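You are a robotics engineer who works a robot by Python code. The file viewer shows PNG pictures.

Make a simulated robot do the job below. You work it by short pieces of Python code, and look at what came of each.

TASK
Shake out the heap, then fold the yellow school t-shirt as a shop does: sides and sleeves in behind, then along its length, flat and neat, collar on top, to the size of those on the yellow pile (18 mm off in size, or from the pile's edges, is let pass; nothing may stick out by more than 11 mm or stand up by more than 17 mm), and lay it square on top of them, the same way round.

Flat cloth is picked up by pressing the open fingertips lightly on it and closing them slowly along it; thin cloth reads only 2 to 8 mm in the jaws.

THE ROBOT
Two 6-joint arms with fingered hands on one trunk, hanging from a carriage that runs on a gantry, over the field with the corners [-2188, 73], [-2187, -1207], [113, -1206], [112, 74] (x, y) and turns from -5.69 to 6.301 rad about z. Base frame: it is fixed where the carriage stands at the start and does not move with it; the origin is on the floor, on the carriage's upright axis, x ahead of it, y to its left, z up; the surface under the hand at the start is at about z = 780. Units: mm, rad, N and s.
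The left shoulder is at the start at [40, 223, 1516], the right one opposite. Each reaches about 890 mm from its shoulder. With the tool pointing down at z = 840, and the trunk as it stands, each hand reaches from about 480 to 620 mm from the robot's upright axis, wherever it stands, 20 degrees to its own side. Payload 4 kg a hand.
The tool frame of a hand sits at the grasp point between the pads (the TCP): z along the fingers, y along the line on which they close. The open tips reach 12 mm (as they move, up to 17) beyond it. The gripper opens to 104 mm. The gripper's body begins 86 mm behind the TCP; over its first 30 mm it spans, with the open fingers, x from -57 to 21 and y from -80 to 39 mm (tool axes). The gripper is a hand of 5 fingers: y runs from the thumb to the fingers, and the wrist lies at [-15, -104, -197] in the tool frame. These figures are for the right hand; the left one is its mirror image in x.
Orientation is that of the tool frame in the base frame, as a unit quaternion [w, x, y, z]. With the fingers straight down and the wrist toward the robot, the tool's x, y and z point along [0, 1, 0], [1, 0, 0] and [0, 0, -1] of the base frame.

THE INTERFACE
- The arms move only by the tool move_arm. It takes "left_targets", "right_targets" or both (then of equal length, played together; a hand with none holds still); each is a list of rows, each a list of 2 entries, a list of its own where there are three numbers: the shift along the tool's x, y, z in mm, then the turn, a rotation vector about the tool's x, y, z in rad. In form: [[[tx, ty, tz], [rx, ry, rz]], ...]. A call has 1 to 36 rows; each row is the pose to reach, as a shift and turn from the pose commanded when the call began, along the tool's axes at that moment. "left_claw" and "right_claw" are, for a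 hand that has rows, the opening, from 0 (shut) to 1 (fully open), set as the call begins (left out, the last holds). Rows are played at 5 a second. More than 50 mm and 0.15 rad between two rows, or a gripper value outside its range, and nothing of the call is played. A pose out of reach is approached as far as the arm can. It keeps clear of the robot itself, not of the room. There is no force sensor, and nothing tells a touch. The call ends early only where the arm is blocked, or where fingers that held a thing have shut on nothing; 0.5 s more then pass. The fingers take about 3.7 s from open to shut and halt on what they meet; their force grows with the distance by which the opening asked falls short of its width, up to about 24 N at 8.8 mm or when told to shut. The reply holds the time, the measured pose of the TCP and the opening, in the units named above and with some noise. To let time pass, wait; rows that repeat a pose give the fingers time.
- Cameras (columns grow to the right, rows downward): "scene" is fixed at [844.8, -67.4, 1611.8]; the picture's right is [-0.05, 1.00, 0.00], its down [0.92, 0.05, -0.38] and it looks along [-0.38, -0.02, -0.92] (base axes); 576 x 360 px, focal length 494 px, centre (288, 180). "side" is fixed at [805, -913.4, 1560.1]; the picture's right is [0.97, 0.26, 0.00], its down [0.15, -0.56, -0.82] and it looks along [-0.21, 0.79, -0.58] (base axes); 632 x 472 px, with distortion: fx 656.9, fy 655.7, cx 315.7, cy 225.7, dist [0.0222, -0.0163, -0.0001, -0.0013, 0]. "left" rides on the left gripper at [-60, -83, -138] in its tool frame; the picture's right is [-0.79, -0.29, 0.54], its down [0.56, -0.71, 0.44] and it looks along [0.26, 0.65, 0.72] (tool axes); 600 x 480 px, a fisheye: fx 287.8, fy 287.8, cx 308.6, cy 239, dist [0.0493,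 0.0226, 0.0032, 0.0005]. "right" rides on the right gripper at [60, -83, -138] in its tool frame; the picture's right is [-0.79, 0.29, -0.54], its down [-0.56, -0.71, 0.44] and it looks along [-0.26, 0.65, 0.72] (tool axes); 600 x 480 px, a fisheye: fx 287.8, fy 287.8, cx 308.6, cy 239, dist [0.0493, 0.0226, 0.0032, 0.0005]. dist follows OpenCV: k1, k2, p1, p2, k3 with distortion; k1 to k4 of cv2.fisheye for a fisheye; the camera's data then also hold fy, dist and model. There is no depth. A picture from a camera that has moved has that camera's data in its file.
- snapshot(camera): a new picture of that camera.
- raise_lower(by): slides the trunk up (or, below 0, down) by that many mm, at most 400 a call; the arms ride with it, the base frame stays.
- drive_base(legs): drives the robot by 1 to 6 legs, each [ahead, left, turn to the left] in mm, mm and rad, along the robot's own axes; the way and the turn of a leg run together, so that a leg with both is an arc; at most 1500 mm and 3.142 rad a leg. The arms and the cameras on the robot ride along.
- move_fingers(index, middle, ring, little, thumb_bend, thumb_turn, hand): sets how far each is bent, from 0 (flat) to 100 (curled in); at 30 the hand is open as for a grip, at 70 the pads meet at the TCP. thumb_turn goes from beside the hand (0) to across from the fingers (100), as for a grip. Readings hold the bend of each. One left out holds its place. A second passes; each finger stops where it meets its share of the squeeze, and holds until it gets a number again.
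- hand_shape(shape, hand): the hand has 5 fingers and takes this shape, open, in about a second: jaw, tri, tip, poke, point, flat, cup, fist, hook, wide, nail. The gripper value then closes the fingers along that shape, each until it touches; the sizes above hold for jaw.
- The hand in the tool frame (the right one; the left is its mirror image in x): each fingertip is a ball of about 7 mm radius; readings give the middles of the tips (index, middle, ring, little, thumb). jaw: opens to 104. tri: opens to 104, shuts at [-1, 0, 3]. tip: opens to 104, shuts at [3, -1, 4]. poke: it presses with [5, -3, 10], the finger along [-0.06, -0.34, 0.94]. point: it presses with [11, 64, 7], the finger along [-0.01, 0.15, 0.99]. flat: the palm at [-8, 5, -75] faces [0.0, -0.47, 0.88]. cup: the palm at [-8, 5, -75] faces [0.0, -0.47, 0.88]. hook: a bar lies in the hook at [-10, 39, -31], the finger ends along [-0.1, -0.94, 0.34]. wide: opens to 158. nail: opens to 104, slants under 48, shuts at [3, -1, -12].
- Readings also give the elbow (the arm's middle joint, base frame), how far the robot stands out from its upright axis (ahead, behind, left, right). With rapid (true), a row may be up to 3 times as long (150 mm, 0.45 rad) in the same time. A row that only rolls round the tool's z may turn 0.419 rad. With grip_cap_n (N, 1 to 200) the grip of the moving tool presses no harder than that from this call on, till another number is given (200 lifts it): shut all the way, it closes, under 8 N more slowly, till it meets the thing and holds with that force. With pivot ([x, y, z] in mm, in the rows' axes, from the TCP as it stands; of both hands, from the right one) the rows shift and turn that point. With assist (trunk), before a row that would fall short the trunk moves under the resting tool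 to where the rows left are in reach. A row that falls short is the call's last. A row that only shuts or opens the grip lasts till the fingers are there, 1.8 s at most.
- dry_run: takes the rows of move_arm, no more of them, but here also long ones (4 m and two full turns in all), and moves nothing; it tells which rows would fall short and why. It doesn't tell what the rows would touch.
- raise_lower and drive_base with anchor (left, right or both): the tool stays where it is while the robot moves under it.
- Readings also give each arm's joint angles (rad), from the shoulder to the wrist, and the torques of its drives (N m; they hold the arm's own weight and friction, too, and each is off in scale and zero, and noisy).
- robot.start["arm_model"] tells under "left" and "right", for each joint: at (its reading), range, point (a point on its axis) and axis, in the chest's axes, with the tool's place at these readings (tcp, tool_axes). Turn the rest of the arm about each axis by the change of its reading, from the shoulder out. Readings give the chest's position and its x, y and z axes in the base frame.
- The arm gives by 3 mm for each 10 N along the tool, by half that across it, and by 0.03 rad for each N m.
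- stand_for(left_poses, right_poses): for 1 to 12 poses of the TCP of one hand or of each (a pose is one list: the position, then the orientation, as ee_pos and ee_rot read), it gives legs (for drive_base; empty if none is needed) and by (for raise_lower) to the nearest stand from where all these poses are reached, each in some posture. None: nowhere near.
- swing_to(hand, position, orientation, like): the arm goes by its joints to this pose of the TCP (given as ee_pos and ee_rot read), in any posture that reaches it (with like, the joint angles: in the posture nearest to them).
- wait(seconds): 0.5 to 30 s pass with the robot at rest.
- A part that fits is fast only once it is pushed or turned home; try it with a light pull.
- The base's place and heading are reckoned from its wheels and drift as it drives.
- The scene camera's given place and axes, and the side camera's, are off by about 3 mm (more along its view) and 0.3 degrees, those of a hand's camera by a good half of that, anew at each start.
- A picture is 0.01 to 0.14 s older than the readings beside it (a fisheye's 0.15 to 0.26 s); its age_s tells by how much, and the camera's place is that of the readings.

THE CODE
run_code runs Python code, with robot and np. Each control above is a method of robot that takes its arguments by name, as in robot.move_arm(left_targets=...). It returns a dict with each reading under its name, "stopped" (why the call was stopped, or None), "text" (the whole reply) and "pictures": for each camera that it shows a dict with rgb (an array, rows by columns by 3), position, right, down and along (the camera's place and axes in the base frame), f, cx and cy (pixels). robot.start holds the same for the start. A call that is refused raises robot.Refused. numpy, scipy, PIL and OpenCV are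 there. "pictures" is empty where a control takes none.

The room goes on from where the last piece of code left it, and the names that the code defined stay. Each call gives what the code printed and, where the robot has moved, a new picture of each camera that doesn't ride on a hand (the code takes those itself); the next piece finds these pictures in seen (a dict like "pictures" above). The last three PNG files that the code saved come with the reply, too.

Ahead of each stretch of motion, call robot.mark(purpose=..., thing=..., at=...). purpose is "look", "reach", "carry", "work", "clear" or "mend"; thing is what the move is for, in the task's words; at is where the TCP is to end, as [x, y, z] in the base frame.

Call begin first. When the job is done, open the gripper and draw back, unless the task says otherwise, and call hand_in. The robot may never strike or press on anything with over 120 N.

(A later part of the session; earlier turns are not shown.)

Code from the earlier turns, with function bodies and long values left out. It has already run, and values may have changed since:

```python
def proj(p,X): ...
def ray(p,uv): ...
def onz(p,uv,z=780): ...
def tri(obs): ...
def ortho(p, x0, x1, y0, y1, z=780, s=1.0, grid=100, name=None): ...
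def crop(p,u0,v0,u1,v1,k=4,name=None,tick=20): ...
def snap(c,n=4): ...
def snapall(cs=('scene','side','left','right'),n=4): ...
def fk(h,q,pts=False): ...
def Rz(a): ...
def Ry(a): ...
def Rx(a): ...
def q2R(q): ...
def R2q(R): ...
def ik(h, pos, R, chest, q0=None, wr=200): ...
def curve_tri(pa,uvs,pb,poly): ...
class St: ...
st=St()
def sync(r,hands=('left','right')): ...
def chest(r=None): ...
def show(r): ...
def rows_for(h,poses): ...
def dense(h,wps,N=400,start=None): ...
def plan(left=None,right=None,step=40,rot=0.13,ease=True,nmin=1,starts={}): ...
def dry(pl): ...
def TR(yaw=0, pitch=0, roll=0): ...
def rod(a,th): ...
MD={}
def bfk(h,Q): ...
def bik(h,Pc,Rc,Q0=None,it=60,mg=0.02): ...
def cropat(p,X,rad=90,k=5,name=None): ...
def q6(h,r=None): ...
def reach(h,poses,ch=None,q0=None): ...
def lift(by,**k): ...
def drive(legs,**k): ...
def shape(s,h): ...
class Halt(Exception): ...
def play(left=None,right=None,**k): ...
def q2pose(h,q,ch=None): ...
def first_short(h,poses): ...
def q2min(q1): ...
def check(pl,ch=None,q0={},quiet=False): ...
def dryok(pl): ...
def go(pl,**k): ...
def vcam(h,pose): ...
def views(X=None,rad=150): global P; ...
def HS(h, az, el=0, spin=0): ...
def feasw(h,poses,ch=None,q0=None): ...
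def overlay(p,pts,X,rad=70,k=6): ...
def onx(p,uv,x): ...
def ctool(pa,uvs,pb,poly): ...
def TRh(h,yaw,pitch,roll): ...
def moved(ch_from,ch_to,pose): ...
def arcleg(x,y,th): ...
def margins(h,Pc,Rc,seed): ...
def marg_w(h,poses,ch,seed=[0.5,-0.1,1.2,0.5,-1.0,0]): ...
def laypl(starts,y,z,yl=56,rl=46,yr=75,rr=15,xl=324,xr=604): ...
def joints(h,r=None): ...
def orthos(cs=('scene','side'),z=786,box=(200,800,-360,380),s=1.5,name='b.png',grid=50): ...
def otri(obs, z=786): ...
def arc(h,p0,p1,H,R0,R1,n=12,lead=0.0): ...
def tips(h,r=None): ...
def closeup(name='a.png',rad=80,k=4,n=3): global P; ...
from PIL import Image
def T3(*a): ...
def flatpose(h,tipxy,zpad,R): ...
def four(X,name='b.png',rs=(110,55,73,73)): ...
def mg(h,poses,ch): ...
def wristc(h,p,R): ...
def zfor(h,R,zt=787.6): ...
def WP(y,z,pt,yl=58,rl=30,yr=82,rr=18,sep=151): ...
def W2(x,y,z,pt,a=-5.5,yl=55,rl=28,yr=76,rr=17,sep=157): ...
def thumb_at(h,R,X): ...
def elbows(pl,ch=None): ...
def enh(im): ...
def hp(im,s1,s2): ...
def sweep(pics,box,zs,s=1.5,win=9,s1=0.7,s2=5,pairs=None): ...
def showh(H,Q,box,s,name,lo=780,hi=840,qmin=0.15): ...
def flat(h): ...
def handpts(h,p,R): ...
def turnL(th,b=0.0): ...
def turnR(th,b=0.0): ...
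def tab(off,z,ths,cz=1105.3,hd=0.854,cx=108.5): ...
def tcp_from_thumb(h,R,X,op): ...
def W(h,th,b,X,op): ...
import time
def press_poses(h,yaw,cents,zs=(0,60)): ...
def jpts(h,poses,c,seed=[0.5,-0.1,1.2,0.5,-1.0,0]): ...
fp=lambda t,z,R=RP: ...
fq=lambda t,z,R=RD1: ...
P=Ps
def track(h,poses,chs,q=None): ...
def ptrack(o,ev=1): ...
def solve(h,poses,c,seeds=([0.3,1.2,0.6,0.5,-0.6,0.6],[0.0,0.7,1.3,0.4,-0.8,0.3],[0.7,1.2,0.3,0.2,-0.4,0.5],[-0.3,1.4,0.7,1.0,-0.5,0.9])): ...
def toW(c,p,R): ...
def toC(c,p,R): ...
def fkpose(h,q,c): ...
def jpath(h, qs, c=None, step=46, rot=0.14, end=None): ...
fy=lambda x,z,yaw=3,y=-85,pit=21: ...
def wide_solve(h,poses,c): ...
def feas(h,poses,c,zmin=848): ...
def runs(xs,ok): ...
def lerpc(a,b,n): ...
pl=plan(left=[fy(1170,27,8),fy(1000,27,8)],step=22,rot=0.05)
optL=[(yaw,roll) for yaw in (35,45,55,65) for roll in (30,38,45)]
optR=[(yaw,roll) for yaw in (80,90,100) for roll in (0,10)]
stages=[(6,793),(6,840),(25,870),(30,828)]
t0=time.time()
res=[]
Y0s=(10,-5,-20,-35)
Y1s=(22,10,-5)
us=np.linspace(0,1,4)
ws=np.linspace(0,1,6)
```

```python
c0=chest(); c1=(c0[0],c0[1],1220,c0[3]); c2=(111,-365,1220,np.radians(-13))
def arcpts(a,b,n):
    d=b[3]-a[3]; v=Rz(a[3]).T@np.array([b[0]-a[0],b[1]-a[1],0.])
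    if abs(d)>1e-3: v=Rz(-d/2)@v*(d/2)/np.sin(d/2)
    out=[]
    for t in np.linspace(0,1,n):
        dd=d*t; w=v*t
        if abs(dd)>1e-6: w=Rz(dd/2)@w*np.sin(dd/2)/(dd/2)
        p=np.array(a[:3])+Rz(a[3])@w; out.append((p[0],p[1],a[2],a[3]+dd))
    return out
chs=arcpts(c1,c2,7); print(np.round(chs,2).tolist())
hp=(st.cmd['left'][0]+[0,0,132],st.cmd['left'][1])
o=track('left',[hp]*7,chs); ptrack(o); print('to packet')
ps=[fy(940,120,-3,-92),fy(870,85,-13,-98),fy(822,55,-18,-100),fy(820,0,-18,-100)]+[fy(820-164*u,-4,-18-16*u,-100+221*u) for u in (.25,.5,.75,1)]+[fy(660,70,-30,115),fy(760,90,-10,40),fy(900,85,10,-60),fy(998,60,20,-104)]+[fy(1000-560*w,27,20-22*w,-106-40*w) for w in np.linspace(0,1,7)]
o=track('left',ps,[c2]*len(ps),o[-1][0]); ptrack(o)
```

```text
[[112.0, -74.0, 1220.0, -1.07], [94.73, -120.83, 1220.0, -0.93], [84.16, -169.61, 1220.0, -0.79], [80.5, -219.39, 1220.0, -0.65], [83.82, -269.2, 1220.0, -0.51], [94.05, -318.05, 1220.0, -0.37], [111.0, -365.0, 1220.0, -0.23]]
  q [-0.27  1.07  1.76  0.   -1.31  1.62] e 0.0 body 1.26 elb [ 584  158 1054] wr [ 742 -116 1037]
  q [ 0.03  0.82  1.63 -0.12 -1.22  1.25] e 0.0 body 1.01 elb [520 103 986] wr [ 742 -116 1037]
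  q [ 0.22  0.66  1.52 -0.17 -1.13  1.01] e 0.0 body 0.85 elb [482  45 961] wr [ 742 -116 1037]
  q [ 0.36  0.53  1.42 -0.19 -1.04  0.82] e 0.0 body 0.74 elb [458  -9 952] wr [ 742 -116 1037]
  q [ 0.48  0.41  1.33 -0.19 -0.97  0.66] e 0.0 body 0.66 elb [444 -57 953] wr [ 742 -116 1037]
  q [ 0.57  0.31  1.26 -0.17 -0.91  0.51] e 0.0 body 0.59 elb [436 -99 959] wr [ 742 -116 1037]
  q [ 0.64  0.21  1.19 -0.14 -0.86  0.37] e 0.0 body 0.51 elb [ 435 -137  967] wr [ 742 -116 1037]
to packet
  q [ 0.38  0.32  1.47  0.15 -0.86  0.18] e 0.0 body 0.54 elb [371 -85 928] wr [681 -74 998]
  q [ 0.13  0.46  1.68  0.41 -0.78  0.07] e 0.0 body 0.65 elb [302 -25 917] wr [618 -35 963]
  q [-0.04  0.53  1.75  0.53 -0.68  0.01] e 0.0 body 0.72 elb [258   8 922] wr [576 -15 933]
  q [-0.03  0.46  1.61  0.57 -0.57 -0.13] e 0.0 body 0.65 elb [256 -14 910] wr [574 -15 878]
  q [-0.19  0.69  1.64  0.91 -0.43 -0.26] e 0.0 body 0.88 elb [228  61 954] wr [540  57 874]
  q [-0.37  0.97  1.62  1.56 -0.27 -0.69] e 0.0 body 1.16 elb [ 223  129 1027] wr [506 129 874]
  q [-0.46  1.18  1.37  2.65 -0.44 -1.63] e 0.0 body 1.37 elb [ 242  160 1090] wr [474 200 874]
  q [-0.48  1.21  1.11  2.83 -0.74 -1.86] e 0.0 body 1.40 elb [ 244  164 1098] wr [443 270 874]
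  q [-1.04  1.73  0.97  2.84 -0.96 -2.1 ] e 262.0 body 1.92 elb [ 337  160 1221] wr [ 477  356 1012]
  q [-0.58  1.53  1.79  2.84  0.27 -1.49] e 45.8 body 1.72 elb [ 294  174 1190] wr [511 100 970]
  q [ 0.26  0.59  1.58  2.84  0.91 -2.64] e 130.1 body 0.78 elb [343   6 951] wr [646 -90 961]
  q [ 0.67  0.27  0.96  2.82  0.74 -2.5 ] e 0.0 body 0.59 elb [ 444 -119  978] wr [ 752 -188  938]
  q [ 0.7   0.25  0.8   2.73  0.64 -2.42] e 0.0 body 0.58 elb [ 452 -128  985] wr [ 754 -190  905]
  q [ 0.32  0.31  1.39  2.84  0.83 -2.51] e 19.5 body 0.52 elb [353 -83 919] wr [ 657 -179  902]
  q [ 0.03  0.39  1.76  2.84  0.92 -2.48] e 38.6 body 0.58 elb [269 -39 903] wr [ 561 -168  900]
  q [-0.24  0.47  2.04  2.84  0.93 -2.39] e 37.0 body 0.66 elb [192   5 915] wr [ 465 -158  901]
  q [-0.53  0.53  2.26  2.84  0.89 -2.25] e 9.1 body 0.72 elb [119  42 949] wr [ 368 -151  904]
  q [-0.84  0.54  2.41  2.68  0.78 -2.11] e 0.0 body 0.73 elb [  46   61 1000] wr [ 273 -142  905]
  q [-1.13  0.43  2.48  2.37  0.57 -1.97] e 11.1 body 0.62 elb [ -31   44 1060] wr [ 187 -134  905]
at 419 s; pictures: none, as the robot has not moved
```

```python
t0=time.time(); res=[]
optL=[(yaw,roll) for yaw in (55,65,75) for roll in (20,30,40)]
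optR=[(yaw,roll) for yaw in (85,95,105) for roll in (0,10)]
for rot in (-15,-25,-35):
 for xc in (570,620,670):
  for hd in (32,40,48,56):
    for off in (360,420,480,540):
      for cz in (1110,1190):
        c=(112,-off,cz,np.radians(hd)); best={}
        for h,opt,dx in (('left',optL,-80),('right',optR,78)):
            v=Rz(np.radians(rot))@np.array([dx,0,0.])
            ps=[(np.array([xc,0,z])+v,TRh(h,yaw+rot,pit,roll)) for yaw,roll in opt for pit,z in stages]
            m,Q,J=wide_solve(h,ps,c); best[h]=m.reshape(len(opt),-1).min(1)
        res.append((xc,hd,off,cz,best['left'],best['right'],rot))
print(time.time()-t0)
for rot in (-15,-25,-35):
  for xc in (570,620,670):
    print('rot',rot,'xc',xc)
    for i,(yl,rl) in enumerate(optL):
        b=max(((min(r_[4][i],r_[5].max()),r_) for r_ in res if r_[0]==xc and r_[6]==rot),key=lambda a:a[0])
        if b[0]>0.15: print('   L',yl,rl,'m %.2f'%b[0],b[1][1:4],'R',[optR[j] for j in np.where(b[1][5]>0.15)[0]])
```

```text
9.92171573638916
rot -15 xc 570
   L 55 30 m 0.33 (48, 540, 1110) R [(85, 10), (95, 0), (95, 10), (105, 0)]
   L 55 40 m 0.40 (48, 540, 1110) R [(85, 10), (95, 0), (95, 10), (105, 0)]
   L 65 40 m 0.27 (48, 540, 1110) R [(85, 10), (95, 0), (95, 10), (105, 0)]
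rot -15 xc 620
   L 55 30 m 0.21 (48, 540, 1110) R [(85, 0)]
   L 55 40 m 0.34 (40, 480, 1110) R [(85, 10), (95, 0), (105, 0)]
rot -15 xc 670
   L 55 40 m 0.17 (32, 420, 1110) R [(85, 0)]
rot -25 xc 570
   L 55 20 m 0.46 (48, 540, 1110) R [(95, 10), (105, 0), (105, 10)]
   L 55 30 m 0.51 (48, 540, 1110) R [(95, 10), (105, 0), (105, 10)]
   L 55 40 m 0.56 (56, 540, 1110) R [(85, 10), (95, 0), (95, 10), (105, 0), (105, 10)]
   L 65 30 m 0.43 (48, 540, 1110) R [(95, 10), (105, 0), (105, 10)]
   L 65 40 m 0.51 (48, 540, 1110) R [(95, 10), (105, 0), (105, 10)]
   L 75 40 m 0.37 (48, 540, 1110) R [(95, 10), (105, 0), (105, 10)]
rot -25 xc 620
   L 55 20 m 0.35 (48, 540, 1110) R [(85, 10), (95, 0), (95, 10), (105, 0)]
   L 55 30 m 0.35 (48, 540, 1110) R [(85, 10), (95, 0), (95, 10), (105, 0)]
   L 55 40 m 0.44 (48, 480, 1190) R [(85, 10), (95, 0), (95, 10), (105, 0), (105, 10)]
   L 65 30 m 0.31 (48, 540, 1110) R [(85, 10), (95, 0), (95, 10), (105, 0)]
   L 65 40 m 0.35 (48, 540, 1110) R [(85, 10), (95, 0), (95, 10), (105, 0)]
   L 75 40 m 0.24 (48, 540, 1110) R [(85, 10), (95, 0), (95, 10), (105, 0)]
rot -25 xc 670
   L 55 20 m 0.15 (40, 480, 1110) R [(85, 0), (85, 10), (95, 0)]
   L 55 30 m 0.26 (32, 420, 1110) R [(85, 10), (95, 0), (95, 10), (105, 0)]
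   L 55 40 m 0.38 (48, 480, 1110) R [(85, 0), (85, 10), (95, 0), (95, 10), (105, 0), (105, 10)]
   L 65 40 m 0.26 (32, 420, 1110) R [(85, 10), (95, 0), (95, 10), (105, 0)]
rot -35 xc 570
   L 55 20 m 0.48 (56, 540, 1110) R [(95, 10), (105, 0), (105, 10)]
   L 55 30 m 0.28 (56, 480, 1190) R [(95, 10), (105, 0), (105, 10)]
   L 55 40 m 0.45 (56, 480, 1110) R [(95, 10), (105, 0), (105, 10)]
   L 65 20 m 0.19 (56, 540, 1190) R [(95, 10), (105, 0), (105, 10)]
   L 65 30 m 0.46 (56, 540, 1110) R [(95, 10), (105, 0), (105, 10)]
   L 65 40 m 0.42 (56, 540, 1110) R [(95, 10), (105, 0), (105, 10)]
   L 75 20 m 0.17 (48, 540, 1190) R [(105, 10)]
   L 75 30 m 0.17 (48, 540, 1190) R [(105, 10)]
   L 75 40 m 0.42 (56, 540, 1110) R [(95, 10), (105, 0), (105, 10)]
rot -35 xc 620
   L 55 20 m 0.46 (48, 540, 1110) R [(95, 10), (105, 0), (105, 10)]
   L 55 30 m 0.55 (48, 480, 1110) R [(95, 10), (105, 0), (105, 10)]
   L 55 40 m 0.57 (48, 480, 1110) R [(95, 10), (105, 0), (105, 10)]
   L 65 20 m 0.44 (48, 540, 1110) R [(95, 10), (105, 0), (105, 10)]
   L 65 30 m 0.49 (48, 540, 1110) R [(95, 10), (105, 0), (105, 10)]
   L 65 40 m 0.53 (48, 480, 1190) R [(95, 10), (105, 0), (105, 10)]
   L 75 20 m 0.17 (48, 540, 1190) R [(95, 10), (105, 0), (105, 10)]
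   L 75 30 m 0.40 (48, 540, 1110) R [(95, 10), (105, 0), (105, 10)]
   L 75 40 m 0.49 (48, 540, 1110) R [(95, 10), (105, 0), (105, 10)]
rot -35 xc 670
   L 55 20 m 0.40 (32, 420, 1110) R [(105, 10)]
   L 55 30 m 0.40 (32, 420, 1110) R [(105, 10)]
   L 55 40 m 0.59 (40, 420, 1110) R [(85, 10), (95, 0), (95, 10), (105, 0), (105, 10)]
   L 65 20 m 0.25 (40, 480, 1110) R [(95, 10), (105, 0), (105, 10)]
   L 65 30 m 0.40 (32, 420, 1110) R [(105, 10)]
   L 65 40 m 0.47 (48, 480, 1110) R [(85, 0), (85, 10), (95, 0), (95, 10), (105, 0), (105, 10)]
   L 75 30 m 0.34 (48, 540, 1110) R [(85, 0), (85, 10), (95, 0), (95, 10), (105, 0)]
   L 75 40 m 0.39 (32, 420, 1110) R [(105, 10)]
at 419 s; pictures: none, as the robot has not moved
```

```python
def hand_on(C,rot,off,Y,z):
    # flat hand whose finger pads' centre lies at C+R(rot)off, pointing along Y (deg)
    c=np.array(C)+(Rz(np.radians(rot))@np.array([off[0],off[1],0.]))[:2]
    t=c+(Rz(np.radians(Y))@np.array([28,-8,0.]))[:2]
    return flatpose('left',t,z,TRh('left',Y,21,0))[:2]
def feas2(h,poses,c,zmin=868):
    C=Rz(c[3]); Pc=np.array([C.T@(np.array(p,float)-np.array(c[:3])) for p,R in poses]);Rc=np.array([C.T@R for p,R in poses])
    Q,e,ps=bik(h,Pc,Rc,[0.2,0.3,1.5,0.3,-0.9,0.2],it=60); J=ps@C.T+np.array(c[:3]); m=MD[h]
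    lim=np.minimum(Q-m['lo'],m['hi']-Q).min(1); el=J[:,2]
    mar=np.minimum.reduce([lim,(Q[:,1]-q2min(Q[:,0]))*3,1.4-Q[:,1],-Q[:,4]-0.25,Q[:,2]-0.3,1.9-np.abs(Q[:,3]),(el[:,2]-zmin)/60+(el[:,0]<140)*0.6,(el[:,0]+30)/100,(310-J[:,4,1])/100])
    return np.where(e<1,mar,-1),Q,J
t0=time.time(); res=[]
Y0s=(30,15,0,-15); Y1s=(22,10,0)
for hd in (20,10,0,-10,-20,-30):
  for cx in (60,112):
    for cy in (-540,-470,-400,-330,-260):
      for cz in (1220,1280):
        c=(cx,cy,cz,np.radians(hd))
        ps=[hand_on((768-118*u,-85+235*u),-16*u,(5,12),Y-16*u,0) for Y in Y0s for u in us]+[fy(1000-520*w,27,Y-22*w,-106-45*min(1,2*w)) for Y in Y1s for w in ws]
        m,Q,J=feas2('left',ps,c)
        a=m[:16].reshape(-1,4).min(1); b=m[16:].reshape(-1,6)
        res.append((round(min(a.max(),b.min(1).max()),2),round(a.max(),2),hd,cx,cy,cz,Y0s[a.argmax()],Y1s[b.min(1).argmax()],b[b.min(1).argmax()].round(2).tolist()))
res.sort(key=lambda a:-a[0])
for r_ in res[:12]: print(r_)
res.sort(key=lambda a:-a[1])
for r_ in res[:8]: print(r_)
print(time.time()-t0)
```

```text
(np.float64(0.08), np.float64(0.21), -30, 112, -330, 1280, 30, 22, [0.33, 0.51, 0.54, 0.45, 0.28, 0.08])
(np.float64(-0.05), np.float64(0.2), -20, 60, -330, 1220, 30, 0, [0.04, 0.35, 0.37, 0.39, 0.23, -0.05])
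(np.float64(-0.06), np.float64(0.06), -20, 60, -400, 1220, 30, 10, [-0.06, 0.36, 0.43, 0.38, 0.22, 0.02])
(np.float64(-0.08), np.float64(0.22), -20, 112, -260, 1280, 30, 0, [-0.03, 0.23, 0.28, 0.23, 0.13, -0.08])
(np.float64(-0.11), np.float64(0.22), -30, 60, -260, 1220, 30, 0, [0.2, 0.4, 0.43, 0.41, 0.25, -0.11])
(np.float64(-0.12), np.float64(0.3), -30, 112, -260, 1280, 30, 22, [0.23, 0.53, 0.42, 0.23, -0.1, -0.12])
(np.float64(-0.14), np.float64(0.13), -20, 112, -330, 1280, 30, 22, [-0.14, 0.4, 0.42, 0.33, 0.15, 0.02])
(np.float64(-0.2), np.float64(0.21), -30, 60, -330, 1280, 30, 10, [-0.2, 0.26, 0.33, 0.29, 0.18, 0.12])
(np.float64(-0.26), np.float64(0.14), -20, 112, -260, 1220, 30, 0, [0.26, 0.36, 0.12, 0.35, 0.08, -0.26])
(np.float64(-0.3), np.float64(0.16), -20, 112, -330, 1220, 30, 10, [0.29, 0.38, 0.17, 0.42, 0.22, -0.3])
(np.float64(-0.33), np.float64(0.14), -10, 112, -330, 1220, 30, 0, [0.14, 0.4, 0.14, 0.45, 0.25, -0.33])
(np.float64(-0.38), np.float64(0.03), -10, 112, -260, 1220, 15, 0, [0.1, 0.32, 0.1, -0.17, -0.35, -0.38])
(np.float64(-1.0), np.float64(0.33), 10, 112, -400, 1220, -15, 22, [-1.0, 0.08, -0.53, -1.0, -1.0, -0.35])
(np.float64(-1.0), np.float64(0.33), 0, 60, -330, 1220, 0, 22, [-1.0, 0.18, -0.31, -1.0, -1.0, -1.0])
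(np.float64(-1.0), np.float64(0.32), 10, 112, -470, 1220, 0, 22, [-1.0, 0.17, -0.05, -0.04, 0.26, -0.51])
(np.float64(-1.0), np.float64(0.32), 10, 112, -330, 1280, -15, 22, [-1.0, -1.0, -1.0, -1.0, -1.0, -1.0])
(np.float64(-1.0), np.float64(0.32), 0, 60, -260, 1220, -15, 22, [-1.0, -0.07, -1.0, -1.0, -1.0, -1.0])
(np.float64(-1.0), np.float64(0.31), 10, 60, -400, 1220, 0, 22, [-1.0, -1.0, -0.3, -1.0, -1.0, -0.42])
(np.float64(-0.12), np.float64(0.3), -30, 112, -260, 1280, 30, 22, [0.23, 0.53, 0.42, 0.23, -0.1, -0.12])
(np.float64(-0.45), np.float64(0.3), -30, 60, -260, 1280, 30, 0, [-0.45, 0.2, 0.26, 0.22, 0.07, -0.04])
2.6056175231933594
at 419 s; pictures: none, as the robot has not moved
```

```python
c2=(111.5,-310,1272,np.radians(-30))
ps=[hand_on((768,-85),0,(5,12),30,z) for z in (150,60,0)]+[hand_on((768-118*u,-85+235*u),-16*u,(5,12),30-16*u,-3) for u in (.25,.5,.75,1)]+[hand_on((650,150),-16,(5,12),14,70),fy(790,90,16,50),fy(910,85,20,-50),fy(998,60,22,-104)]+[fy(1000-526*w,27,22-22*w,-106-45*min(1,2*w)) for w in np.linspace(0,1,8)]
o=track('left',ps,[c2]*len(ps),q6('left')); ptrack(o)
Q,e,J=solve('left',[toW(c2,*toC(chest(),*st.cmd['left']))],c2); print(Q.round(2),J[0].round())
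print(np.round(arcpts((112,-74,1272,chest()[3]),c2,5),2).tolist())
```

```text
q [-0.08  0.26  1.9  -0.64 -1.34  1.13] e 0.0 body 0.45 elb [304 -60 938] wr [ 574 -192 1028]
  q [-0.12  0.21  1.63 -0.76 -1.11  1.34] e 0.0 body 0.40 elb [286 -69 934] wr [ 574 -192  938]
  q [-0.1   0.19  1.41 -0.87 -0.97  1.51] e 0.0 body 0.38 elb [288 -80 933] wr [ 574 -192  878]
  q [-0.3   0.33  1.52 -0.78 -0.88  1.57] e 0.0 body 0.52 elb [257  -6 952] wr [ 537 -119  875]
  q [-0.51  0.51  1.58 -0.76 -0.78  1.75] e 0.0 body 0.70 elb [237  69 995] wr [502 -46 875]
  q [-0.73  0.7   1.55 -0.87 -0.67  2.1 ] e 0.0 body 0.89 elb [ 236  132 1057] wr [467  27 875]
  q [-0.94  0.88  1.44 -1.14 -0.6   2.61] e 0.0 body 1.07 elb [ 254  172 1118] wr [434 101 875]
  q [-1.    1.3   1.83 -0.94 -1.05  2.79] e 229.3 body 1.49 elb [ 371  181 1198] wr [510   2 983]
  q [-0.65  0.88  1.82 -0.46 -0.87  1.76] e 0.0 body 1.07 elb [ 295  147 1079] wr [539 -17 968]
  q [ 0.04  0.42  1.46 -0.48 -0.92  1.17] e 0.0 body 0.61 elb [366 -37 959] wr [ 664 -134  963]
  q [ 0.44  0.29  0.87 -0.72 -0.73  1.28] e 0.0 body 0.53 elb [ 452 -136  987] wr [ 755 -197  938]
  q [ 0.49  0.28  0.67 -0.87 -0.62  1.45] e 0.0 body 0.53 elb [ 463 -147  994] wr [ 757 -199  905]
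  q [ 0.19  0.25  1.15 -0.74 -0.77  1.29] e 0.0 body 0.44 elb [ 380 -111  950] wr [ 677 -198  905]
  q [-0.04  0.2   1.44 -0.75 -0.82  1.24] e 0.0 body 0.39 elb [307 -87 934] wr [ 598 -198  905]
  q [-0.24  0.12  1.66 -0.82 -0.8   1.22] e 0.0 body 0.31 elb [234 -75 933] wr [ 520 -196  905]
  q [-0.45  0.04  1.81 -0.92 -0.73  1.23] e 0.0 body 0.23 elb [159 -65 949] wr [ 442 -189  905]
  q [-0.66 -0.04  1.9  -1.09 -0.6   1.33] e 0.0 body 0.15 elb [ 89 -54 982] wr [ 365 -175  905]
  q [-0.88 -0.08  1.94 -1.39 -0.47  1.62] e 0.0 body 0.11 elb [  32  -38 1030] wr [ 289 -160  905]
  q [-1.08 -0.07  1.94 -1.82 -0.42  2.08] e 0.0 body 0.12 elb [  -4  -14 1083] wr [ 214 -146  905]
[[-0.27  1.07  1.76 -0.   -1.31  1.62]] [[ 222. -198. 1272.]
 [ 258. -137. 1272.]
 [ 396.  132. 1106.]
 [ 486.   92. 1073.]
 [ 673.  -21. 1089.]
 [ 709.    8. 1060.]]
[[112.0, -74.0, 1272.0, -1.07], [99.81, -132.43, 1272.0, -0.93], [95.64, -191.97, 1272.0, -0.8], [99.56, -251.52, 1272.0, -0.66], [111.5, -310.0, 1272.0, -0.52]]
at 419 s; pictures: none, as the robot has not moved
```

```python
t0=time.time(); res=[]
Y0s=(40,30,20,10); Y1s=(22,12,2); ws=np.linspace(0,1,6)
for hd in (-10,-15,-20,-25,-30):
  for cx in (80,112):
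    for cy in (-360,-320,-280,-240):
      for cz in (1220,1250,1280):
        c=(cx,cy,cz,np.radians(hd))
        ps=[hand_on((768-118*u,-85+235*u),-16*u,(5,12),Y-16*u,z) for Y in Y0s for u,z in ((0,60),(0,0),(.5,0),(1,0),(1,60))]+[fy(1000-440*w,27,Y-22*w,-106-45*min(1,2*w)) for Y in Y1s for w in ws]
        m,Q,J=feas2('left',ps,c)
        a=m[:20].reshape(-1,5).min(1); b=m[20:].reshape(-1,6)
        res.append((round(float(min(a.max(),b.min(1).max())),2),hd,cx,cy,cz,a.round(2).tolist(),b.min(1).round(2).tolist()))
res.sort(key=lambda a:-a[0])
for r_ in res[:12]: print(r_)
print(time.time()-t0)
```

```text
(0.18, -15, 112, -320, 1220, [0.24, -1.0, -1.0, -1.0], [-0.57, 0.14, 0.18])
(0.17, -20, 80, -320, 1220, [0.23, -1.0, -1.0, -1.0], [-0.08, 0.17, 0.15])
(0.17, -25, 80, -240, 1220, [0.23, -1.0, -1.0, -1.0], [-1.0, -0.49, 0.17])
(0.16, -30, 112, -280, 1280, [0.16, -1.0, -1.0, -1.0], [0.17, 0.07, -0.0])
(0.15, -15, 112, -360, 1220, [0.15, -1.0, -1.0, -1.0], [0.13, 0.17, 0.08])
(0.15, -20, 80, -280, 1220, [0.24, 0.09, -1.0, -1.0], [-1.0, -0.11, 0.15])
(0.15, -20, 112, -280, 1220, [0.25, -1.0, -1.0, -1.0], [-1.0, -0.35, 0.15])
(0.14, -10, 112, -360, 1220, [0.24, 0.1, -1.0, -1.0], [-0.14, 0.13, 0.14])
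(0.14, -20, 112, -280, 1250, [0.28, 0.25, -1.0, -1.0], [-1.0, -0.21, 0.14])
(0.13, -20, 112, -360, 1250, [0.13, -1.0, -1.0, -1.0], [0.13, 0.03, -0.02])
(0.13, -25, 80, -280, 1250, [0.35, 0.09, -1.0, -1.0], [-0.19, 0.13, 0.08])
(0.13, -25, 112, -320, 1280, [0.23, 0.06, -1.0, -1.0], [0.13, 0.03, -0.03])
2.66994309425354
at 419 s; pictures: none, as the robot has not moved
```

```python
for cz in (1220,1250):
  res=[];res2=[]
  Y0s=(25,10,-5); Y1s=(22,12,2)
  for hd in (10,0,-10,-25,-32,-40):
    for cy in (-420,-370,-320,-270,-220):
        c=(112,cy,cz,np.radians(hd))
        ps=[hand_on((768-118*u,-85+235*u),-16*u,(5,12),Y-16*u,z) for Y in Y0s for u,z in ((0,60),(0,0),(.5,0),(1,0),(1,60))]+[fy(1000-526*w,27,Y-22*w,-106-45*min(1,2*w)) for Y in Y1s for w in ws]
        m,Q,J=feas2('left',ps,c)
        a=m[:15].reshape(-1,5).min(1); b=m[15:].reshape(-1,6)
        res.append((round(float(a.max()),2),hd,cy,cz,a.round(2).tolist())); k=b[:,:5].min(1).argmax(); res2.append((round(float(b[k,:5].min()),2),hd,cy,cz,Y1s[k],b[k].round(2).tolist()))
  res.sort(key=lambda a:-a[0]); res2.sort(key=lambda a:-a[0])
  for r_ in res[:4]+res2[:5]: print(r_)
```

```text
(0.35, 10, -420, 1220, [-0.15, 0.15, 0.35])
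(0.22, 10, -370, 1220, [-0.48, -0.24, 0.22])
(0.2, 0, -320, 1220, [-0.36, -0.09, 0.2])
(0.09, 0, -420, 1220, [0.09, 0.06, -0.1])
(0.29, -25, -370, 1220, 22, [0.44, 0.44, 0.3, 0.48, 0.29, -1.0])
(0.27, -32, -320, 1220, 22, [0.56, 0.44, 0.34, 0.47, 0.27, -1.0])
(0.2, -25, -270, 1220, 2, [0.32, 0.35, 0.23, 0.39, 0.2, -0.23])
(0.19, -25, -320, 1220, 12, [0.37, 0.38, 0.26, 0.43, 0.19, -1.0])
(0.17, -25, -420, 1220, 22, [0.4, 0.57, 0.61, 0.49, 0.17, -1.0])
(0.32, 10, -420, 1250, [-0.09, 0.17, 0.32])
(0.24, 10, -370, 1250, [-0.39, -0.19, 0.24])
(0.24, 0, -320, 1250, [-0.28, -0.04, 0.24])
(0.16, -25, -220, 1250, [0.16, -1.0, -1.0])
(0.3, -32, -320, 1250, 22, [0.47, 0.62, 0.61, 0.48, 0.3, -1.0])
(0.27, -25, -370, 1250, 22, [0.34, 0.52, 0.55, 0.46, 0.27, -1.0])
(0.22, -25, -420, 1250, 22, [0.29, 0.48, 0.52, 0.45, 0.22, -1.0])
(0.2, -32, -370, 1250, 22, [0.42, 0.59, 0.62, 0.5, 0.2, -1.0])
(0.2, -40, -270, 1250, 12, [0.46, 0.58, 0.6, 0.47, 0.2, -1.0])
at 419 s; pictures: none, as the robot has not moved
```

```python
ps=[fy(x,27,8,y) for x,y in ((980,-85),(960,-85),(945,-87),(930,-90))]+[fy(930,45,8,-90)]
ptrack(track('left',ps,[chest()]*len(ps)))
res=[]
Y0s=(10,0,-10); Y1s=(15,5,-5); ws=np.linspace(0,1,6)
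for hd in (12,6,0,-6):
  for cx in (85,112):
    for cy in (-450,-410,-370,-330):
      for cz in (1200,1230,1260):
        c=(cx,cy,cz,np.radians(hd))
        ps=[hand_on((768-118*u,-85+235*u),-16*u,(5,12),Y-16*u,z) for Y in Y0s for u,z in ((0,60),(0,0),(.5,0),(1,0),(1,60))]+[fy(932-458*w,27,Y-22*w,-110-40*min(1,2*w)) for Y in Y1s for w in ws]
        m,Q,J=feas2('left',ps,c,zmin=860)
        a=m[:15].reshape(-1,5).min(1); b=m[15:].reshape(-1,6); k=b[:,:5].min(1).argmax()
        res.append((round(float(min(a.max(),b[k,:5].min())),2),hd,cx,cy,cz,a.round(2).tolist(),Y1s[k],b[k].round(2).tolist()))
res.sort(key=lambda a:-a[0])
for r_ in res[:10]: print(r_)
```

```text
q [-0.34  1.11  1.83  0.   -1.35  1.69] e 0.0 body 1.30 elb [585 168 934] wr [ 722 -116  905]
  q [-0.41  1.15  1.91  0.01 -1.39  1.77] e 0.0 body 1.34 elb [587 176 947] wr [ 702 -116  905]
  q [-0.43  1.14  1.95 -0.01 -1.43  1.78] e 0.0 body 1.33 elb [584 178 944] wr [ 687 -118  905]
  q [-0.42  1.1   1.99 -0.04 -1.48  1.75] e 0.0 body 1.29 elb [577 179 932] wr [ 672 -121  905]
  q [-0.57  1.35  2.05  0.1  -1.48  1.99] e 4.6 body 1.54 elb [ 612  175 1007] wr [ 670 -125  922]
(0.22, 6, 112, -450, 1230, [0.3, 0.21, -1.0], -5, [0.22, 0.47, 0.55, 0.56, 0.4, -0.19])
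(0.22, 6, 112, -410, 1230, [0.28, 0.31, 0.2], -5, [0.22, 0.4, 0.44, 0.53, 0.36, -0.34])
(0.2, 6, 112, -370, 1230, [-0.03, 0.27, 0.26], -5, [0.2, 0.31, 0.32, 0.38, 0.33, -0.4])
(0.19, 0, 85, -450, 1200, [0.19, 0.06, 0.03], -5, [0.3, 0.51, 0.23, 0.5, 0.26, -0.17])
(0.19, 0, 85, -450, 1230, [0.22, 0.07, -1.0], -5, [0.19, 0.43, 0.5, 0.45, 0.25, -0.08])
(0.18, 6, 85, -450, 1200, [0.37, 0.31, -1.0], -5, [0.18, 0.48, 0.2, 0.58, 0.38, -0.29])
(0.18, 0, 85, -410, 1230, [0.18, 0.15, 0.05], -5, [0.19, 0.43, 0.53, 0.52, 0.38, -0.25])
(0.17, 12, 112, -450, 1200, [0.27, 0.38, -1.0], -5, [0.22, 0.37, 0.17, 0.54, 0.37, -0.4])
(0.17, 0, 85, -370, 1230, [0.18, 0.28, 0.11], -5, [0.17, 0.42, 0.44, 0.49, 0.35, -0.38])
(0.16, 12, 112, -410, 1200, [-0.04, 0.26, 0.39], -5, [0.23, 0.28, 0.16, 0.4, 0.32, -0.44])
at 419 s; pictures: none, as the robot has not moved
```

```python
r=go(dict(left=[fy(992,27,8),fy(975,27,8,-86),fy(955,27,8,-87),fy(938,27,8,-89),fy(930,27,8,-90),fy(930,33,8,-90),fy(931,39,8,-91)]))
robot.mark(purpose='reach',thing='yellow school t-shirt',at=[712,-85,728])
lift(140)
c2=(111.5,-420,chest()[2],np.radians(6))
o=track('left',[st.cmd['left']]*6,arcpts(chest(),c2,6)); ptrack(o)
assert max(e for q,e,J in o)<1
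drive([arcleg(c2[0],c2[1],c2[3])],anchor='left')
views()
Image.fromarray(ortho(P['left'],620,1180,-280,120,z=812,s=2.5,grid=50)).save('b.png')
```

```text
left n 7 maxerr 0.0  body 1.28@0 lim 0.49 |q5| 1.33 dq 0.08 elb y<181 z>927 wr y<-116 z>905 end [-0.5   1.23  2.03  0.04 -1.48  1.88]
t 421.4 stopped None chest [ 111.     -73.9   1088.1     -1.066]
  left [ 842.9 -113.   768.7] err [ 1.4  0.9 -1.7] rot err 0.023 w 36.9 q [-0.45  1.16  0.    2.01 -0.02 -1.48  1.8 ] elb [585.0, 180.0, 950.0]
  right [ 437.1 -602.2 1210.4] err [-1.2 -0.4 -0.2] rot err 0.003 w 33.1 q [ 1.42 -0.2   0.    1.33  0.96 -1.75 -0.35] elb [159.0, -479.0, 1068.0]
t 423.6 stopped None chest [ 111.     -73.9   1227.6     -1.066]
  left [ 842.7 -112.7  907.9] err [0. 0. 0.] rot err 0.000 w 36.9 q [-0.46  1.17  0.    2.01 -0.01 -1.48  1.81] elb [587.0, 181.0, 1094.0]
  right [ 437.5 -601.8 1349.9] err [0. 0. 0.] rot err 0.000 w 33.1 q [ 1.42 -0.2   0.    1.33  0.96 -1.75 -0.35] elb [159.0, -479.0, 1208.0]
  q [-0.46  1.17  2.01 -0.01 -1.48  1.81] e 0.0 body 1.36 elb [ 587  181 1094] wr [ 672 -122 1052]
  q [ 0.06  0.66  1.78 -0.24 -1.31  1.12] e 0.0 body 0.85 elb [456  88 957] wr [ 672 -122 1052]
  q [ 0.32  0.41  1.6  -0.28 -1.14  0.78] e 0.0 body 0.62 elb [402  -7 937] wr [ 672 -122 1052]
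  q [ 0.49  0.22  1.43 -0.27 -1.    0.52] e 0.0 body 0.47 elb [377 -86 946] wr [ 672 -122 1052]
  q [ 0.61  0.05  1.29 -0.23 -0.91  0.3 ] e 0.0 body 0.35 elb [ 370 -149  964] wr [ 672 -122 1052]
  q [ 0.7  -0.1   1.17 -0.16 -0.84  0.09] e 0.0 body 0.23 elb [ 374 -201  985] wr [ 672 -122 1052]
t 433.9 stopped None chest [ 112.    -417.1   1227.6      0.113]
  left [ 840.7 -104.6  908.4] err [0. 0. 0.] rot err 0.000 w 36.9 q [ 0.7  -0.1   0.    1.17 -0.16 -0.85  0.08] elb [373.0, -196.0, 985.0]
  right [ 724.7 -317.1 1350.3] err [0. 0. 0.] rot err 0.000 w 33.1 q [ 1.42 -0.2   0.    1.33  0.96 -1.75 -0.35] elb [505.0, -527.0, 1208.0]
at 434 s; pictures: scene, side, a.png, b.png
```

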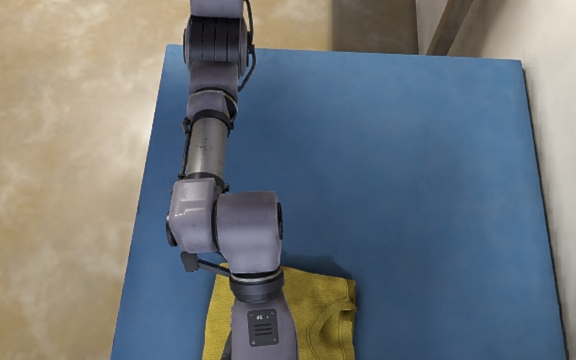

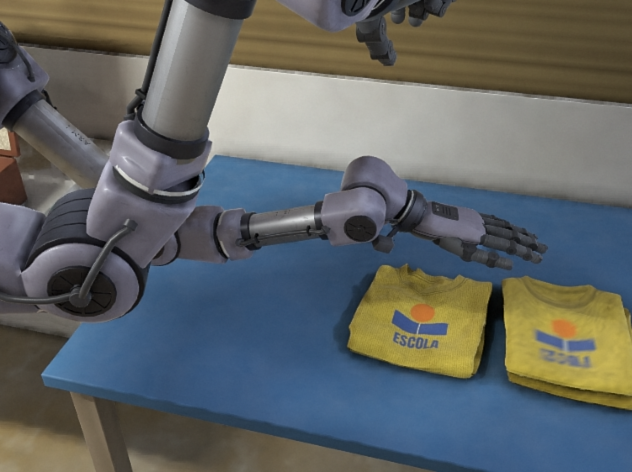

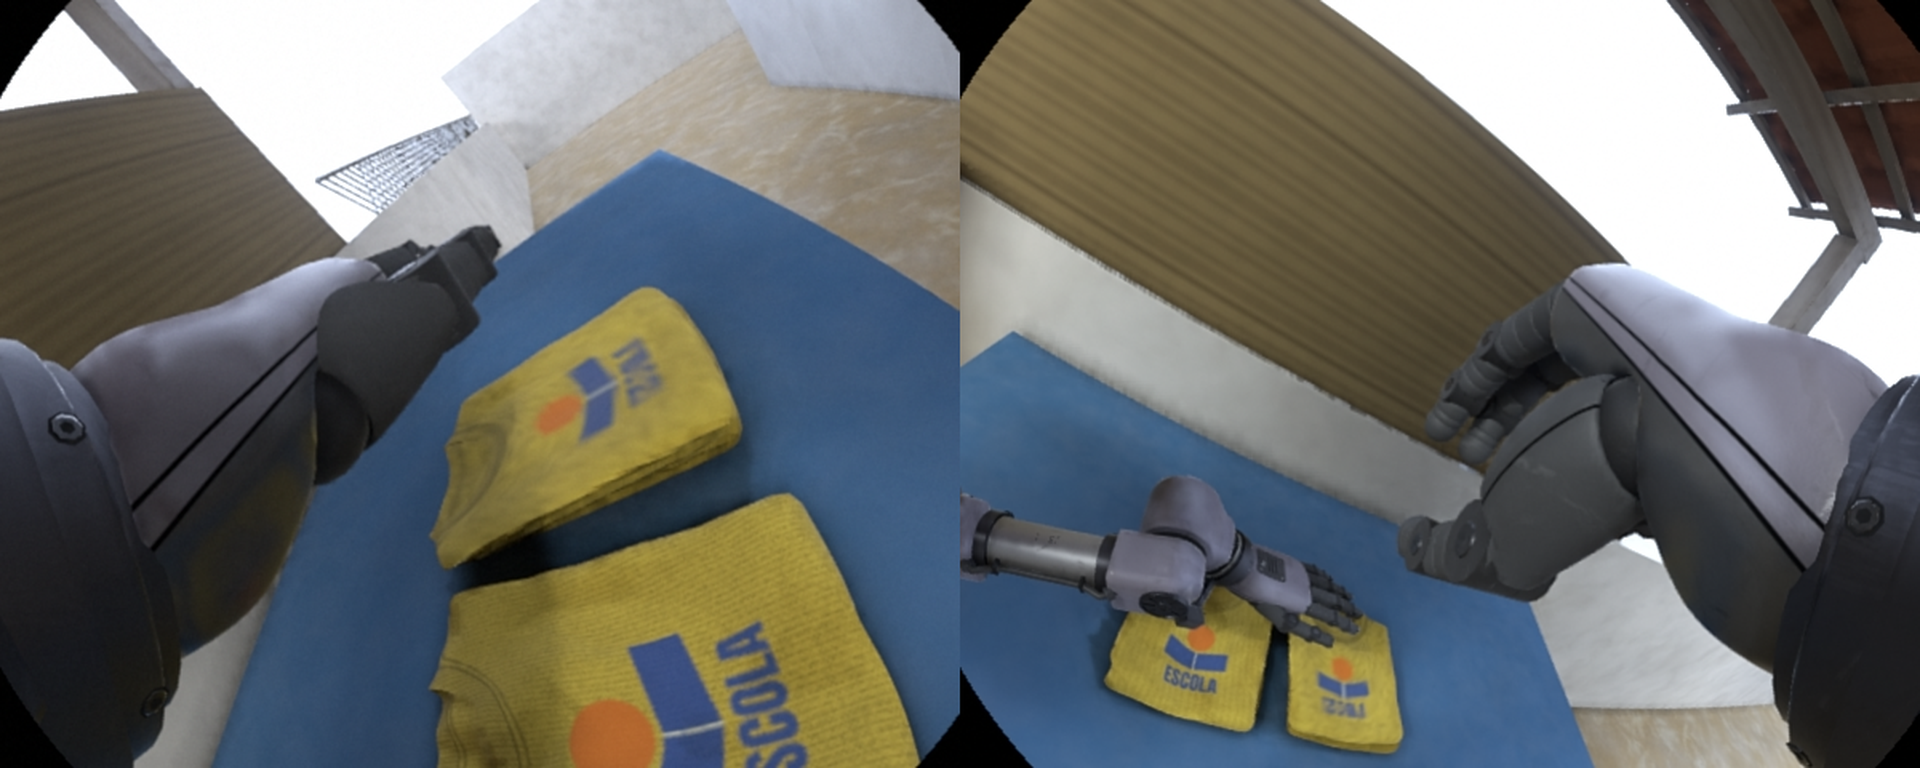

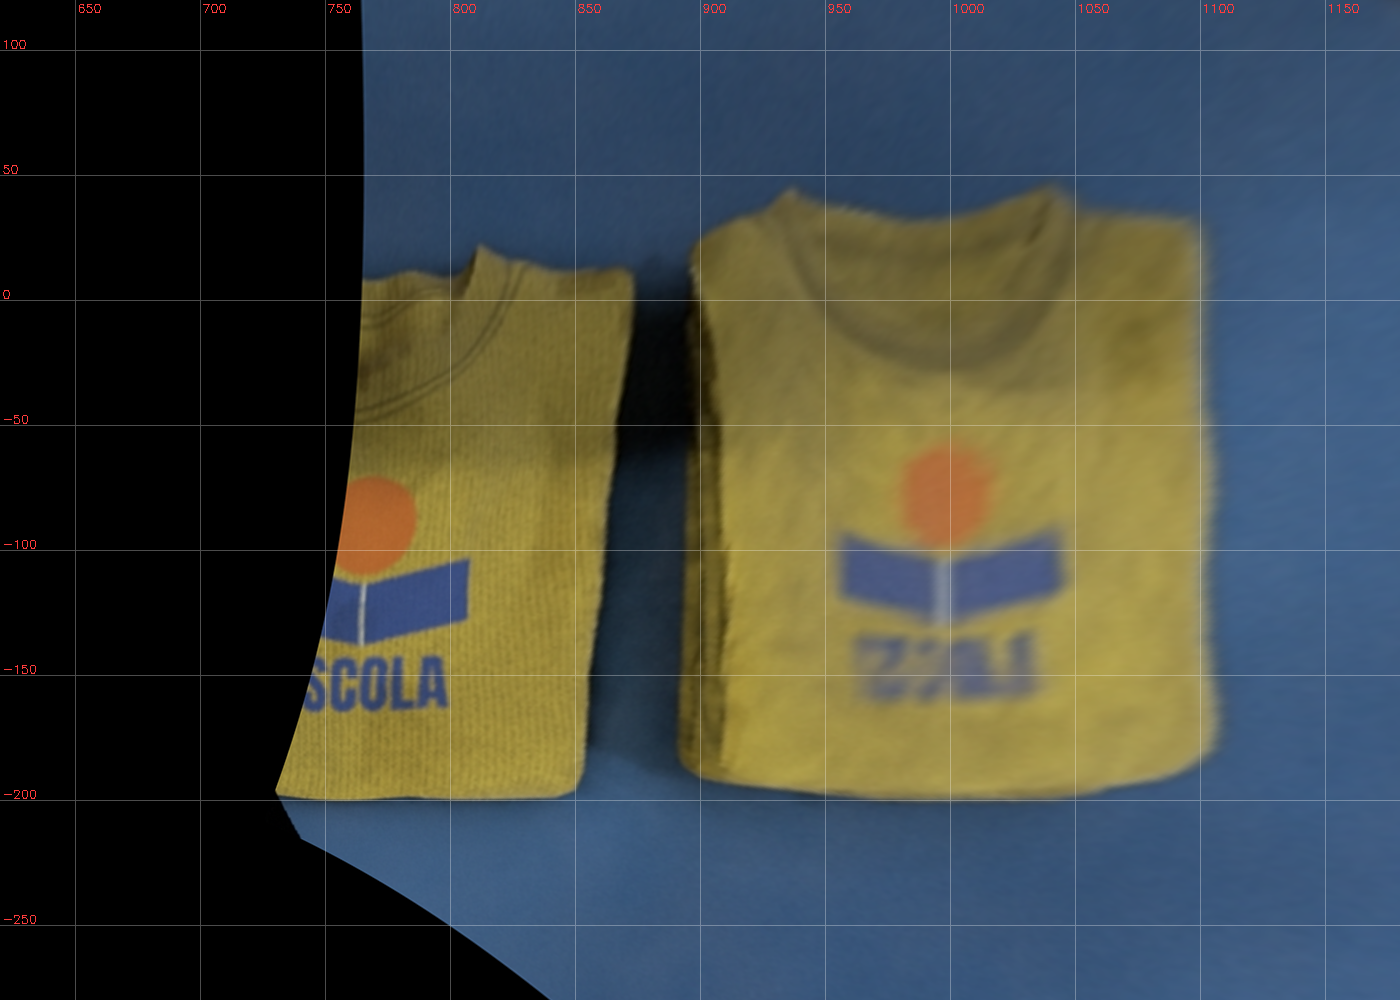

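```python
ho=lambda u,z: hand_on((768-118*u,-85+235*u),-16*u,(5,12),4-16*u,z)
pl=plan(left=[hand_on((790,-85),0,(5,12),5,85),ho(0,42)],right=[toW(chest(),(610,-90,-60),TRh('right',70,32,0)),toW(chest(),(610,-160,-250),TRh('right',68,32,0))],step=48,rot=0.13)
r=go(pl)
robot.mark(purpose='carry',thing='yellow school t-shirt',at=[596,160,728])
r=go(dict(left=[ho(0,28),ho(0,14),ho(0,3),ho(0,-3)]+[ho(u,-3) for u in (0.015,0.05,0.1,0.16,0.22,0.26)]))
views()
orthos(('scene','side'),z=800,box=(570,890,-220,180),s=2.6,name='b.png',grid=50)
```

```text
left n 10 maxerr 0.0  body 0.16@7 lim 0.31 |q5| 0.73 dq 0.11 elb y<-188 z>901 wr y<-92 z>920 end [ 0.25 -0.03  1.49  0.02 -0.73 -0.06]
right n 10 maxerr 0.0  body 0.22@0 lim 0.22 |q5| 1.50 dq 0.11 elb y<-536 z>971 wr y<-524 z>1090 end [ 0.6   0.25  1.61  1.3  -1.5  -0.83]
t 436.5 stopped None chest [ 112.    -416.9   1227.6      0.113]
  left [710.8 -95.6 773.2] err [ 0.2  0.  -0.2] rot err 0.004 w 36.9 q [ 0.25 -0.03  0.    1.49  0.02 -0.72 -0.06] elb [240.0, -188.0, 901.0]
  right [ 736.5 -507.5  977.3] err [ 0.4  0.1 -0.3] rot err 0.009 w 33.1 q [ 0.6   0.26  0.    1.61  1.31 -1.49 -0.84] elb [399.0, -696.0, 971.0]
left n 10 maxerr 0.0  body 0.16@0 lim 0.37 |q5| 0.58 dq 0.08 elb y<-122 z>899 wr y<-15 z>875 end [ 0.19  0.17  1.44  0.37 -0.63 -0.24]
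t 439.0 stopped None chest [ 112.8   -416.9   1227.6      0.113]
  left [682.9 -30.9 733.7] err [ 3.6 -0.6  5.3] rot err 0.025 w 37.2 q [ 0.18  0.17  0.    1.45  0.37 -0.61 -0.24] elb [211.0, -123.0, 900.0]
  right [ 737.4 -507.5  977.9] err [1.3 0.1 0.3] rot err 0.009 w 33.1 q [ 0.6   0.26  0.    1.61  1.31 -1.5  -0.84] elb [399.0, -696.0, 971.0]
at 439 s; pictures: scene, side, a.png, b.png
```

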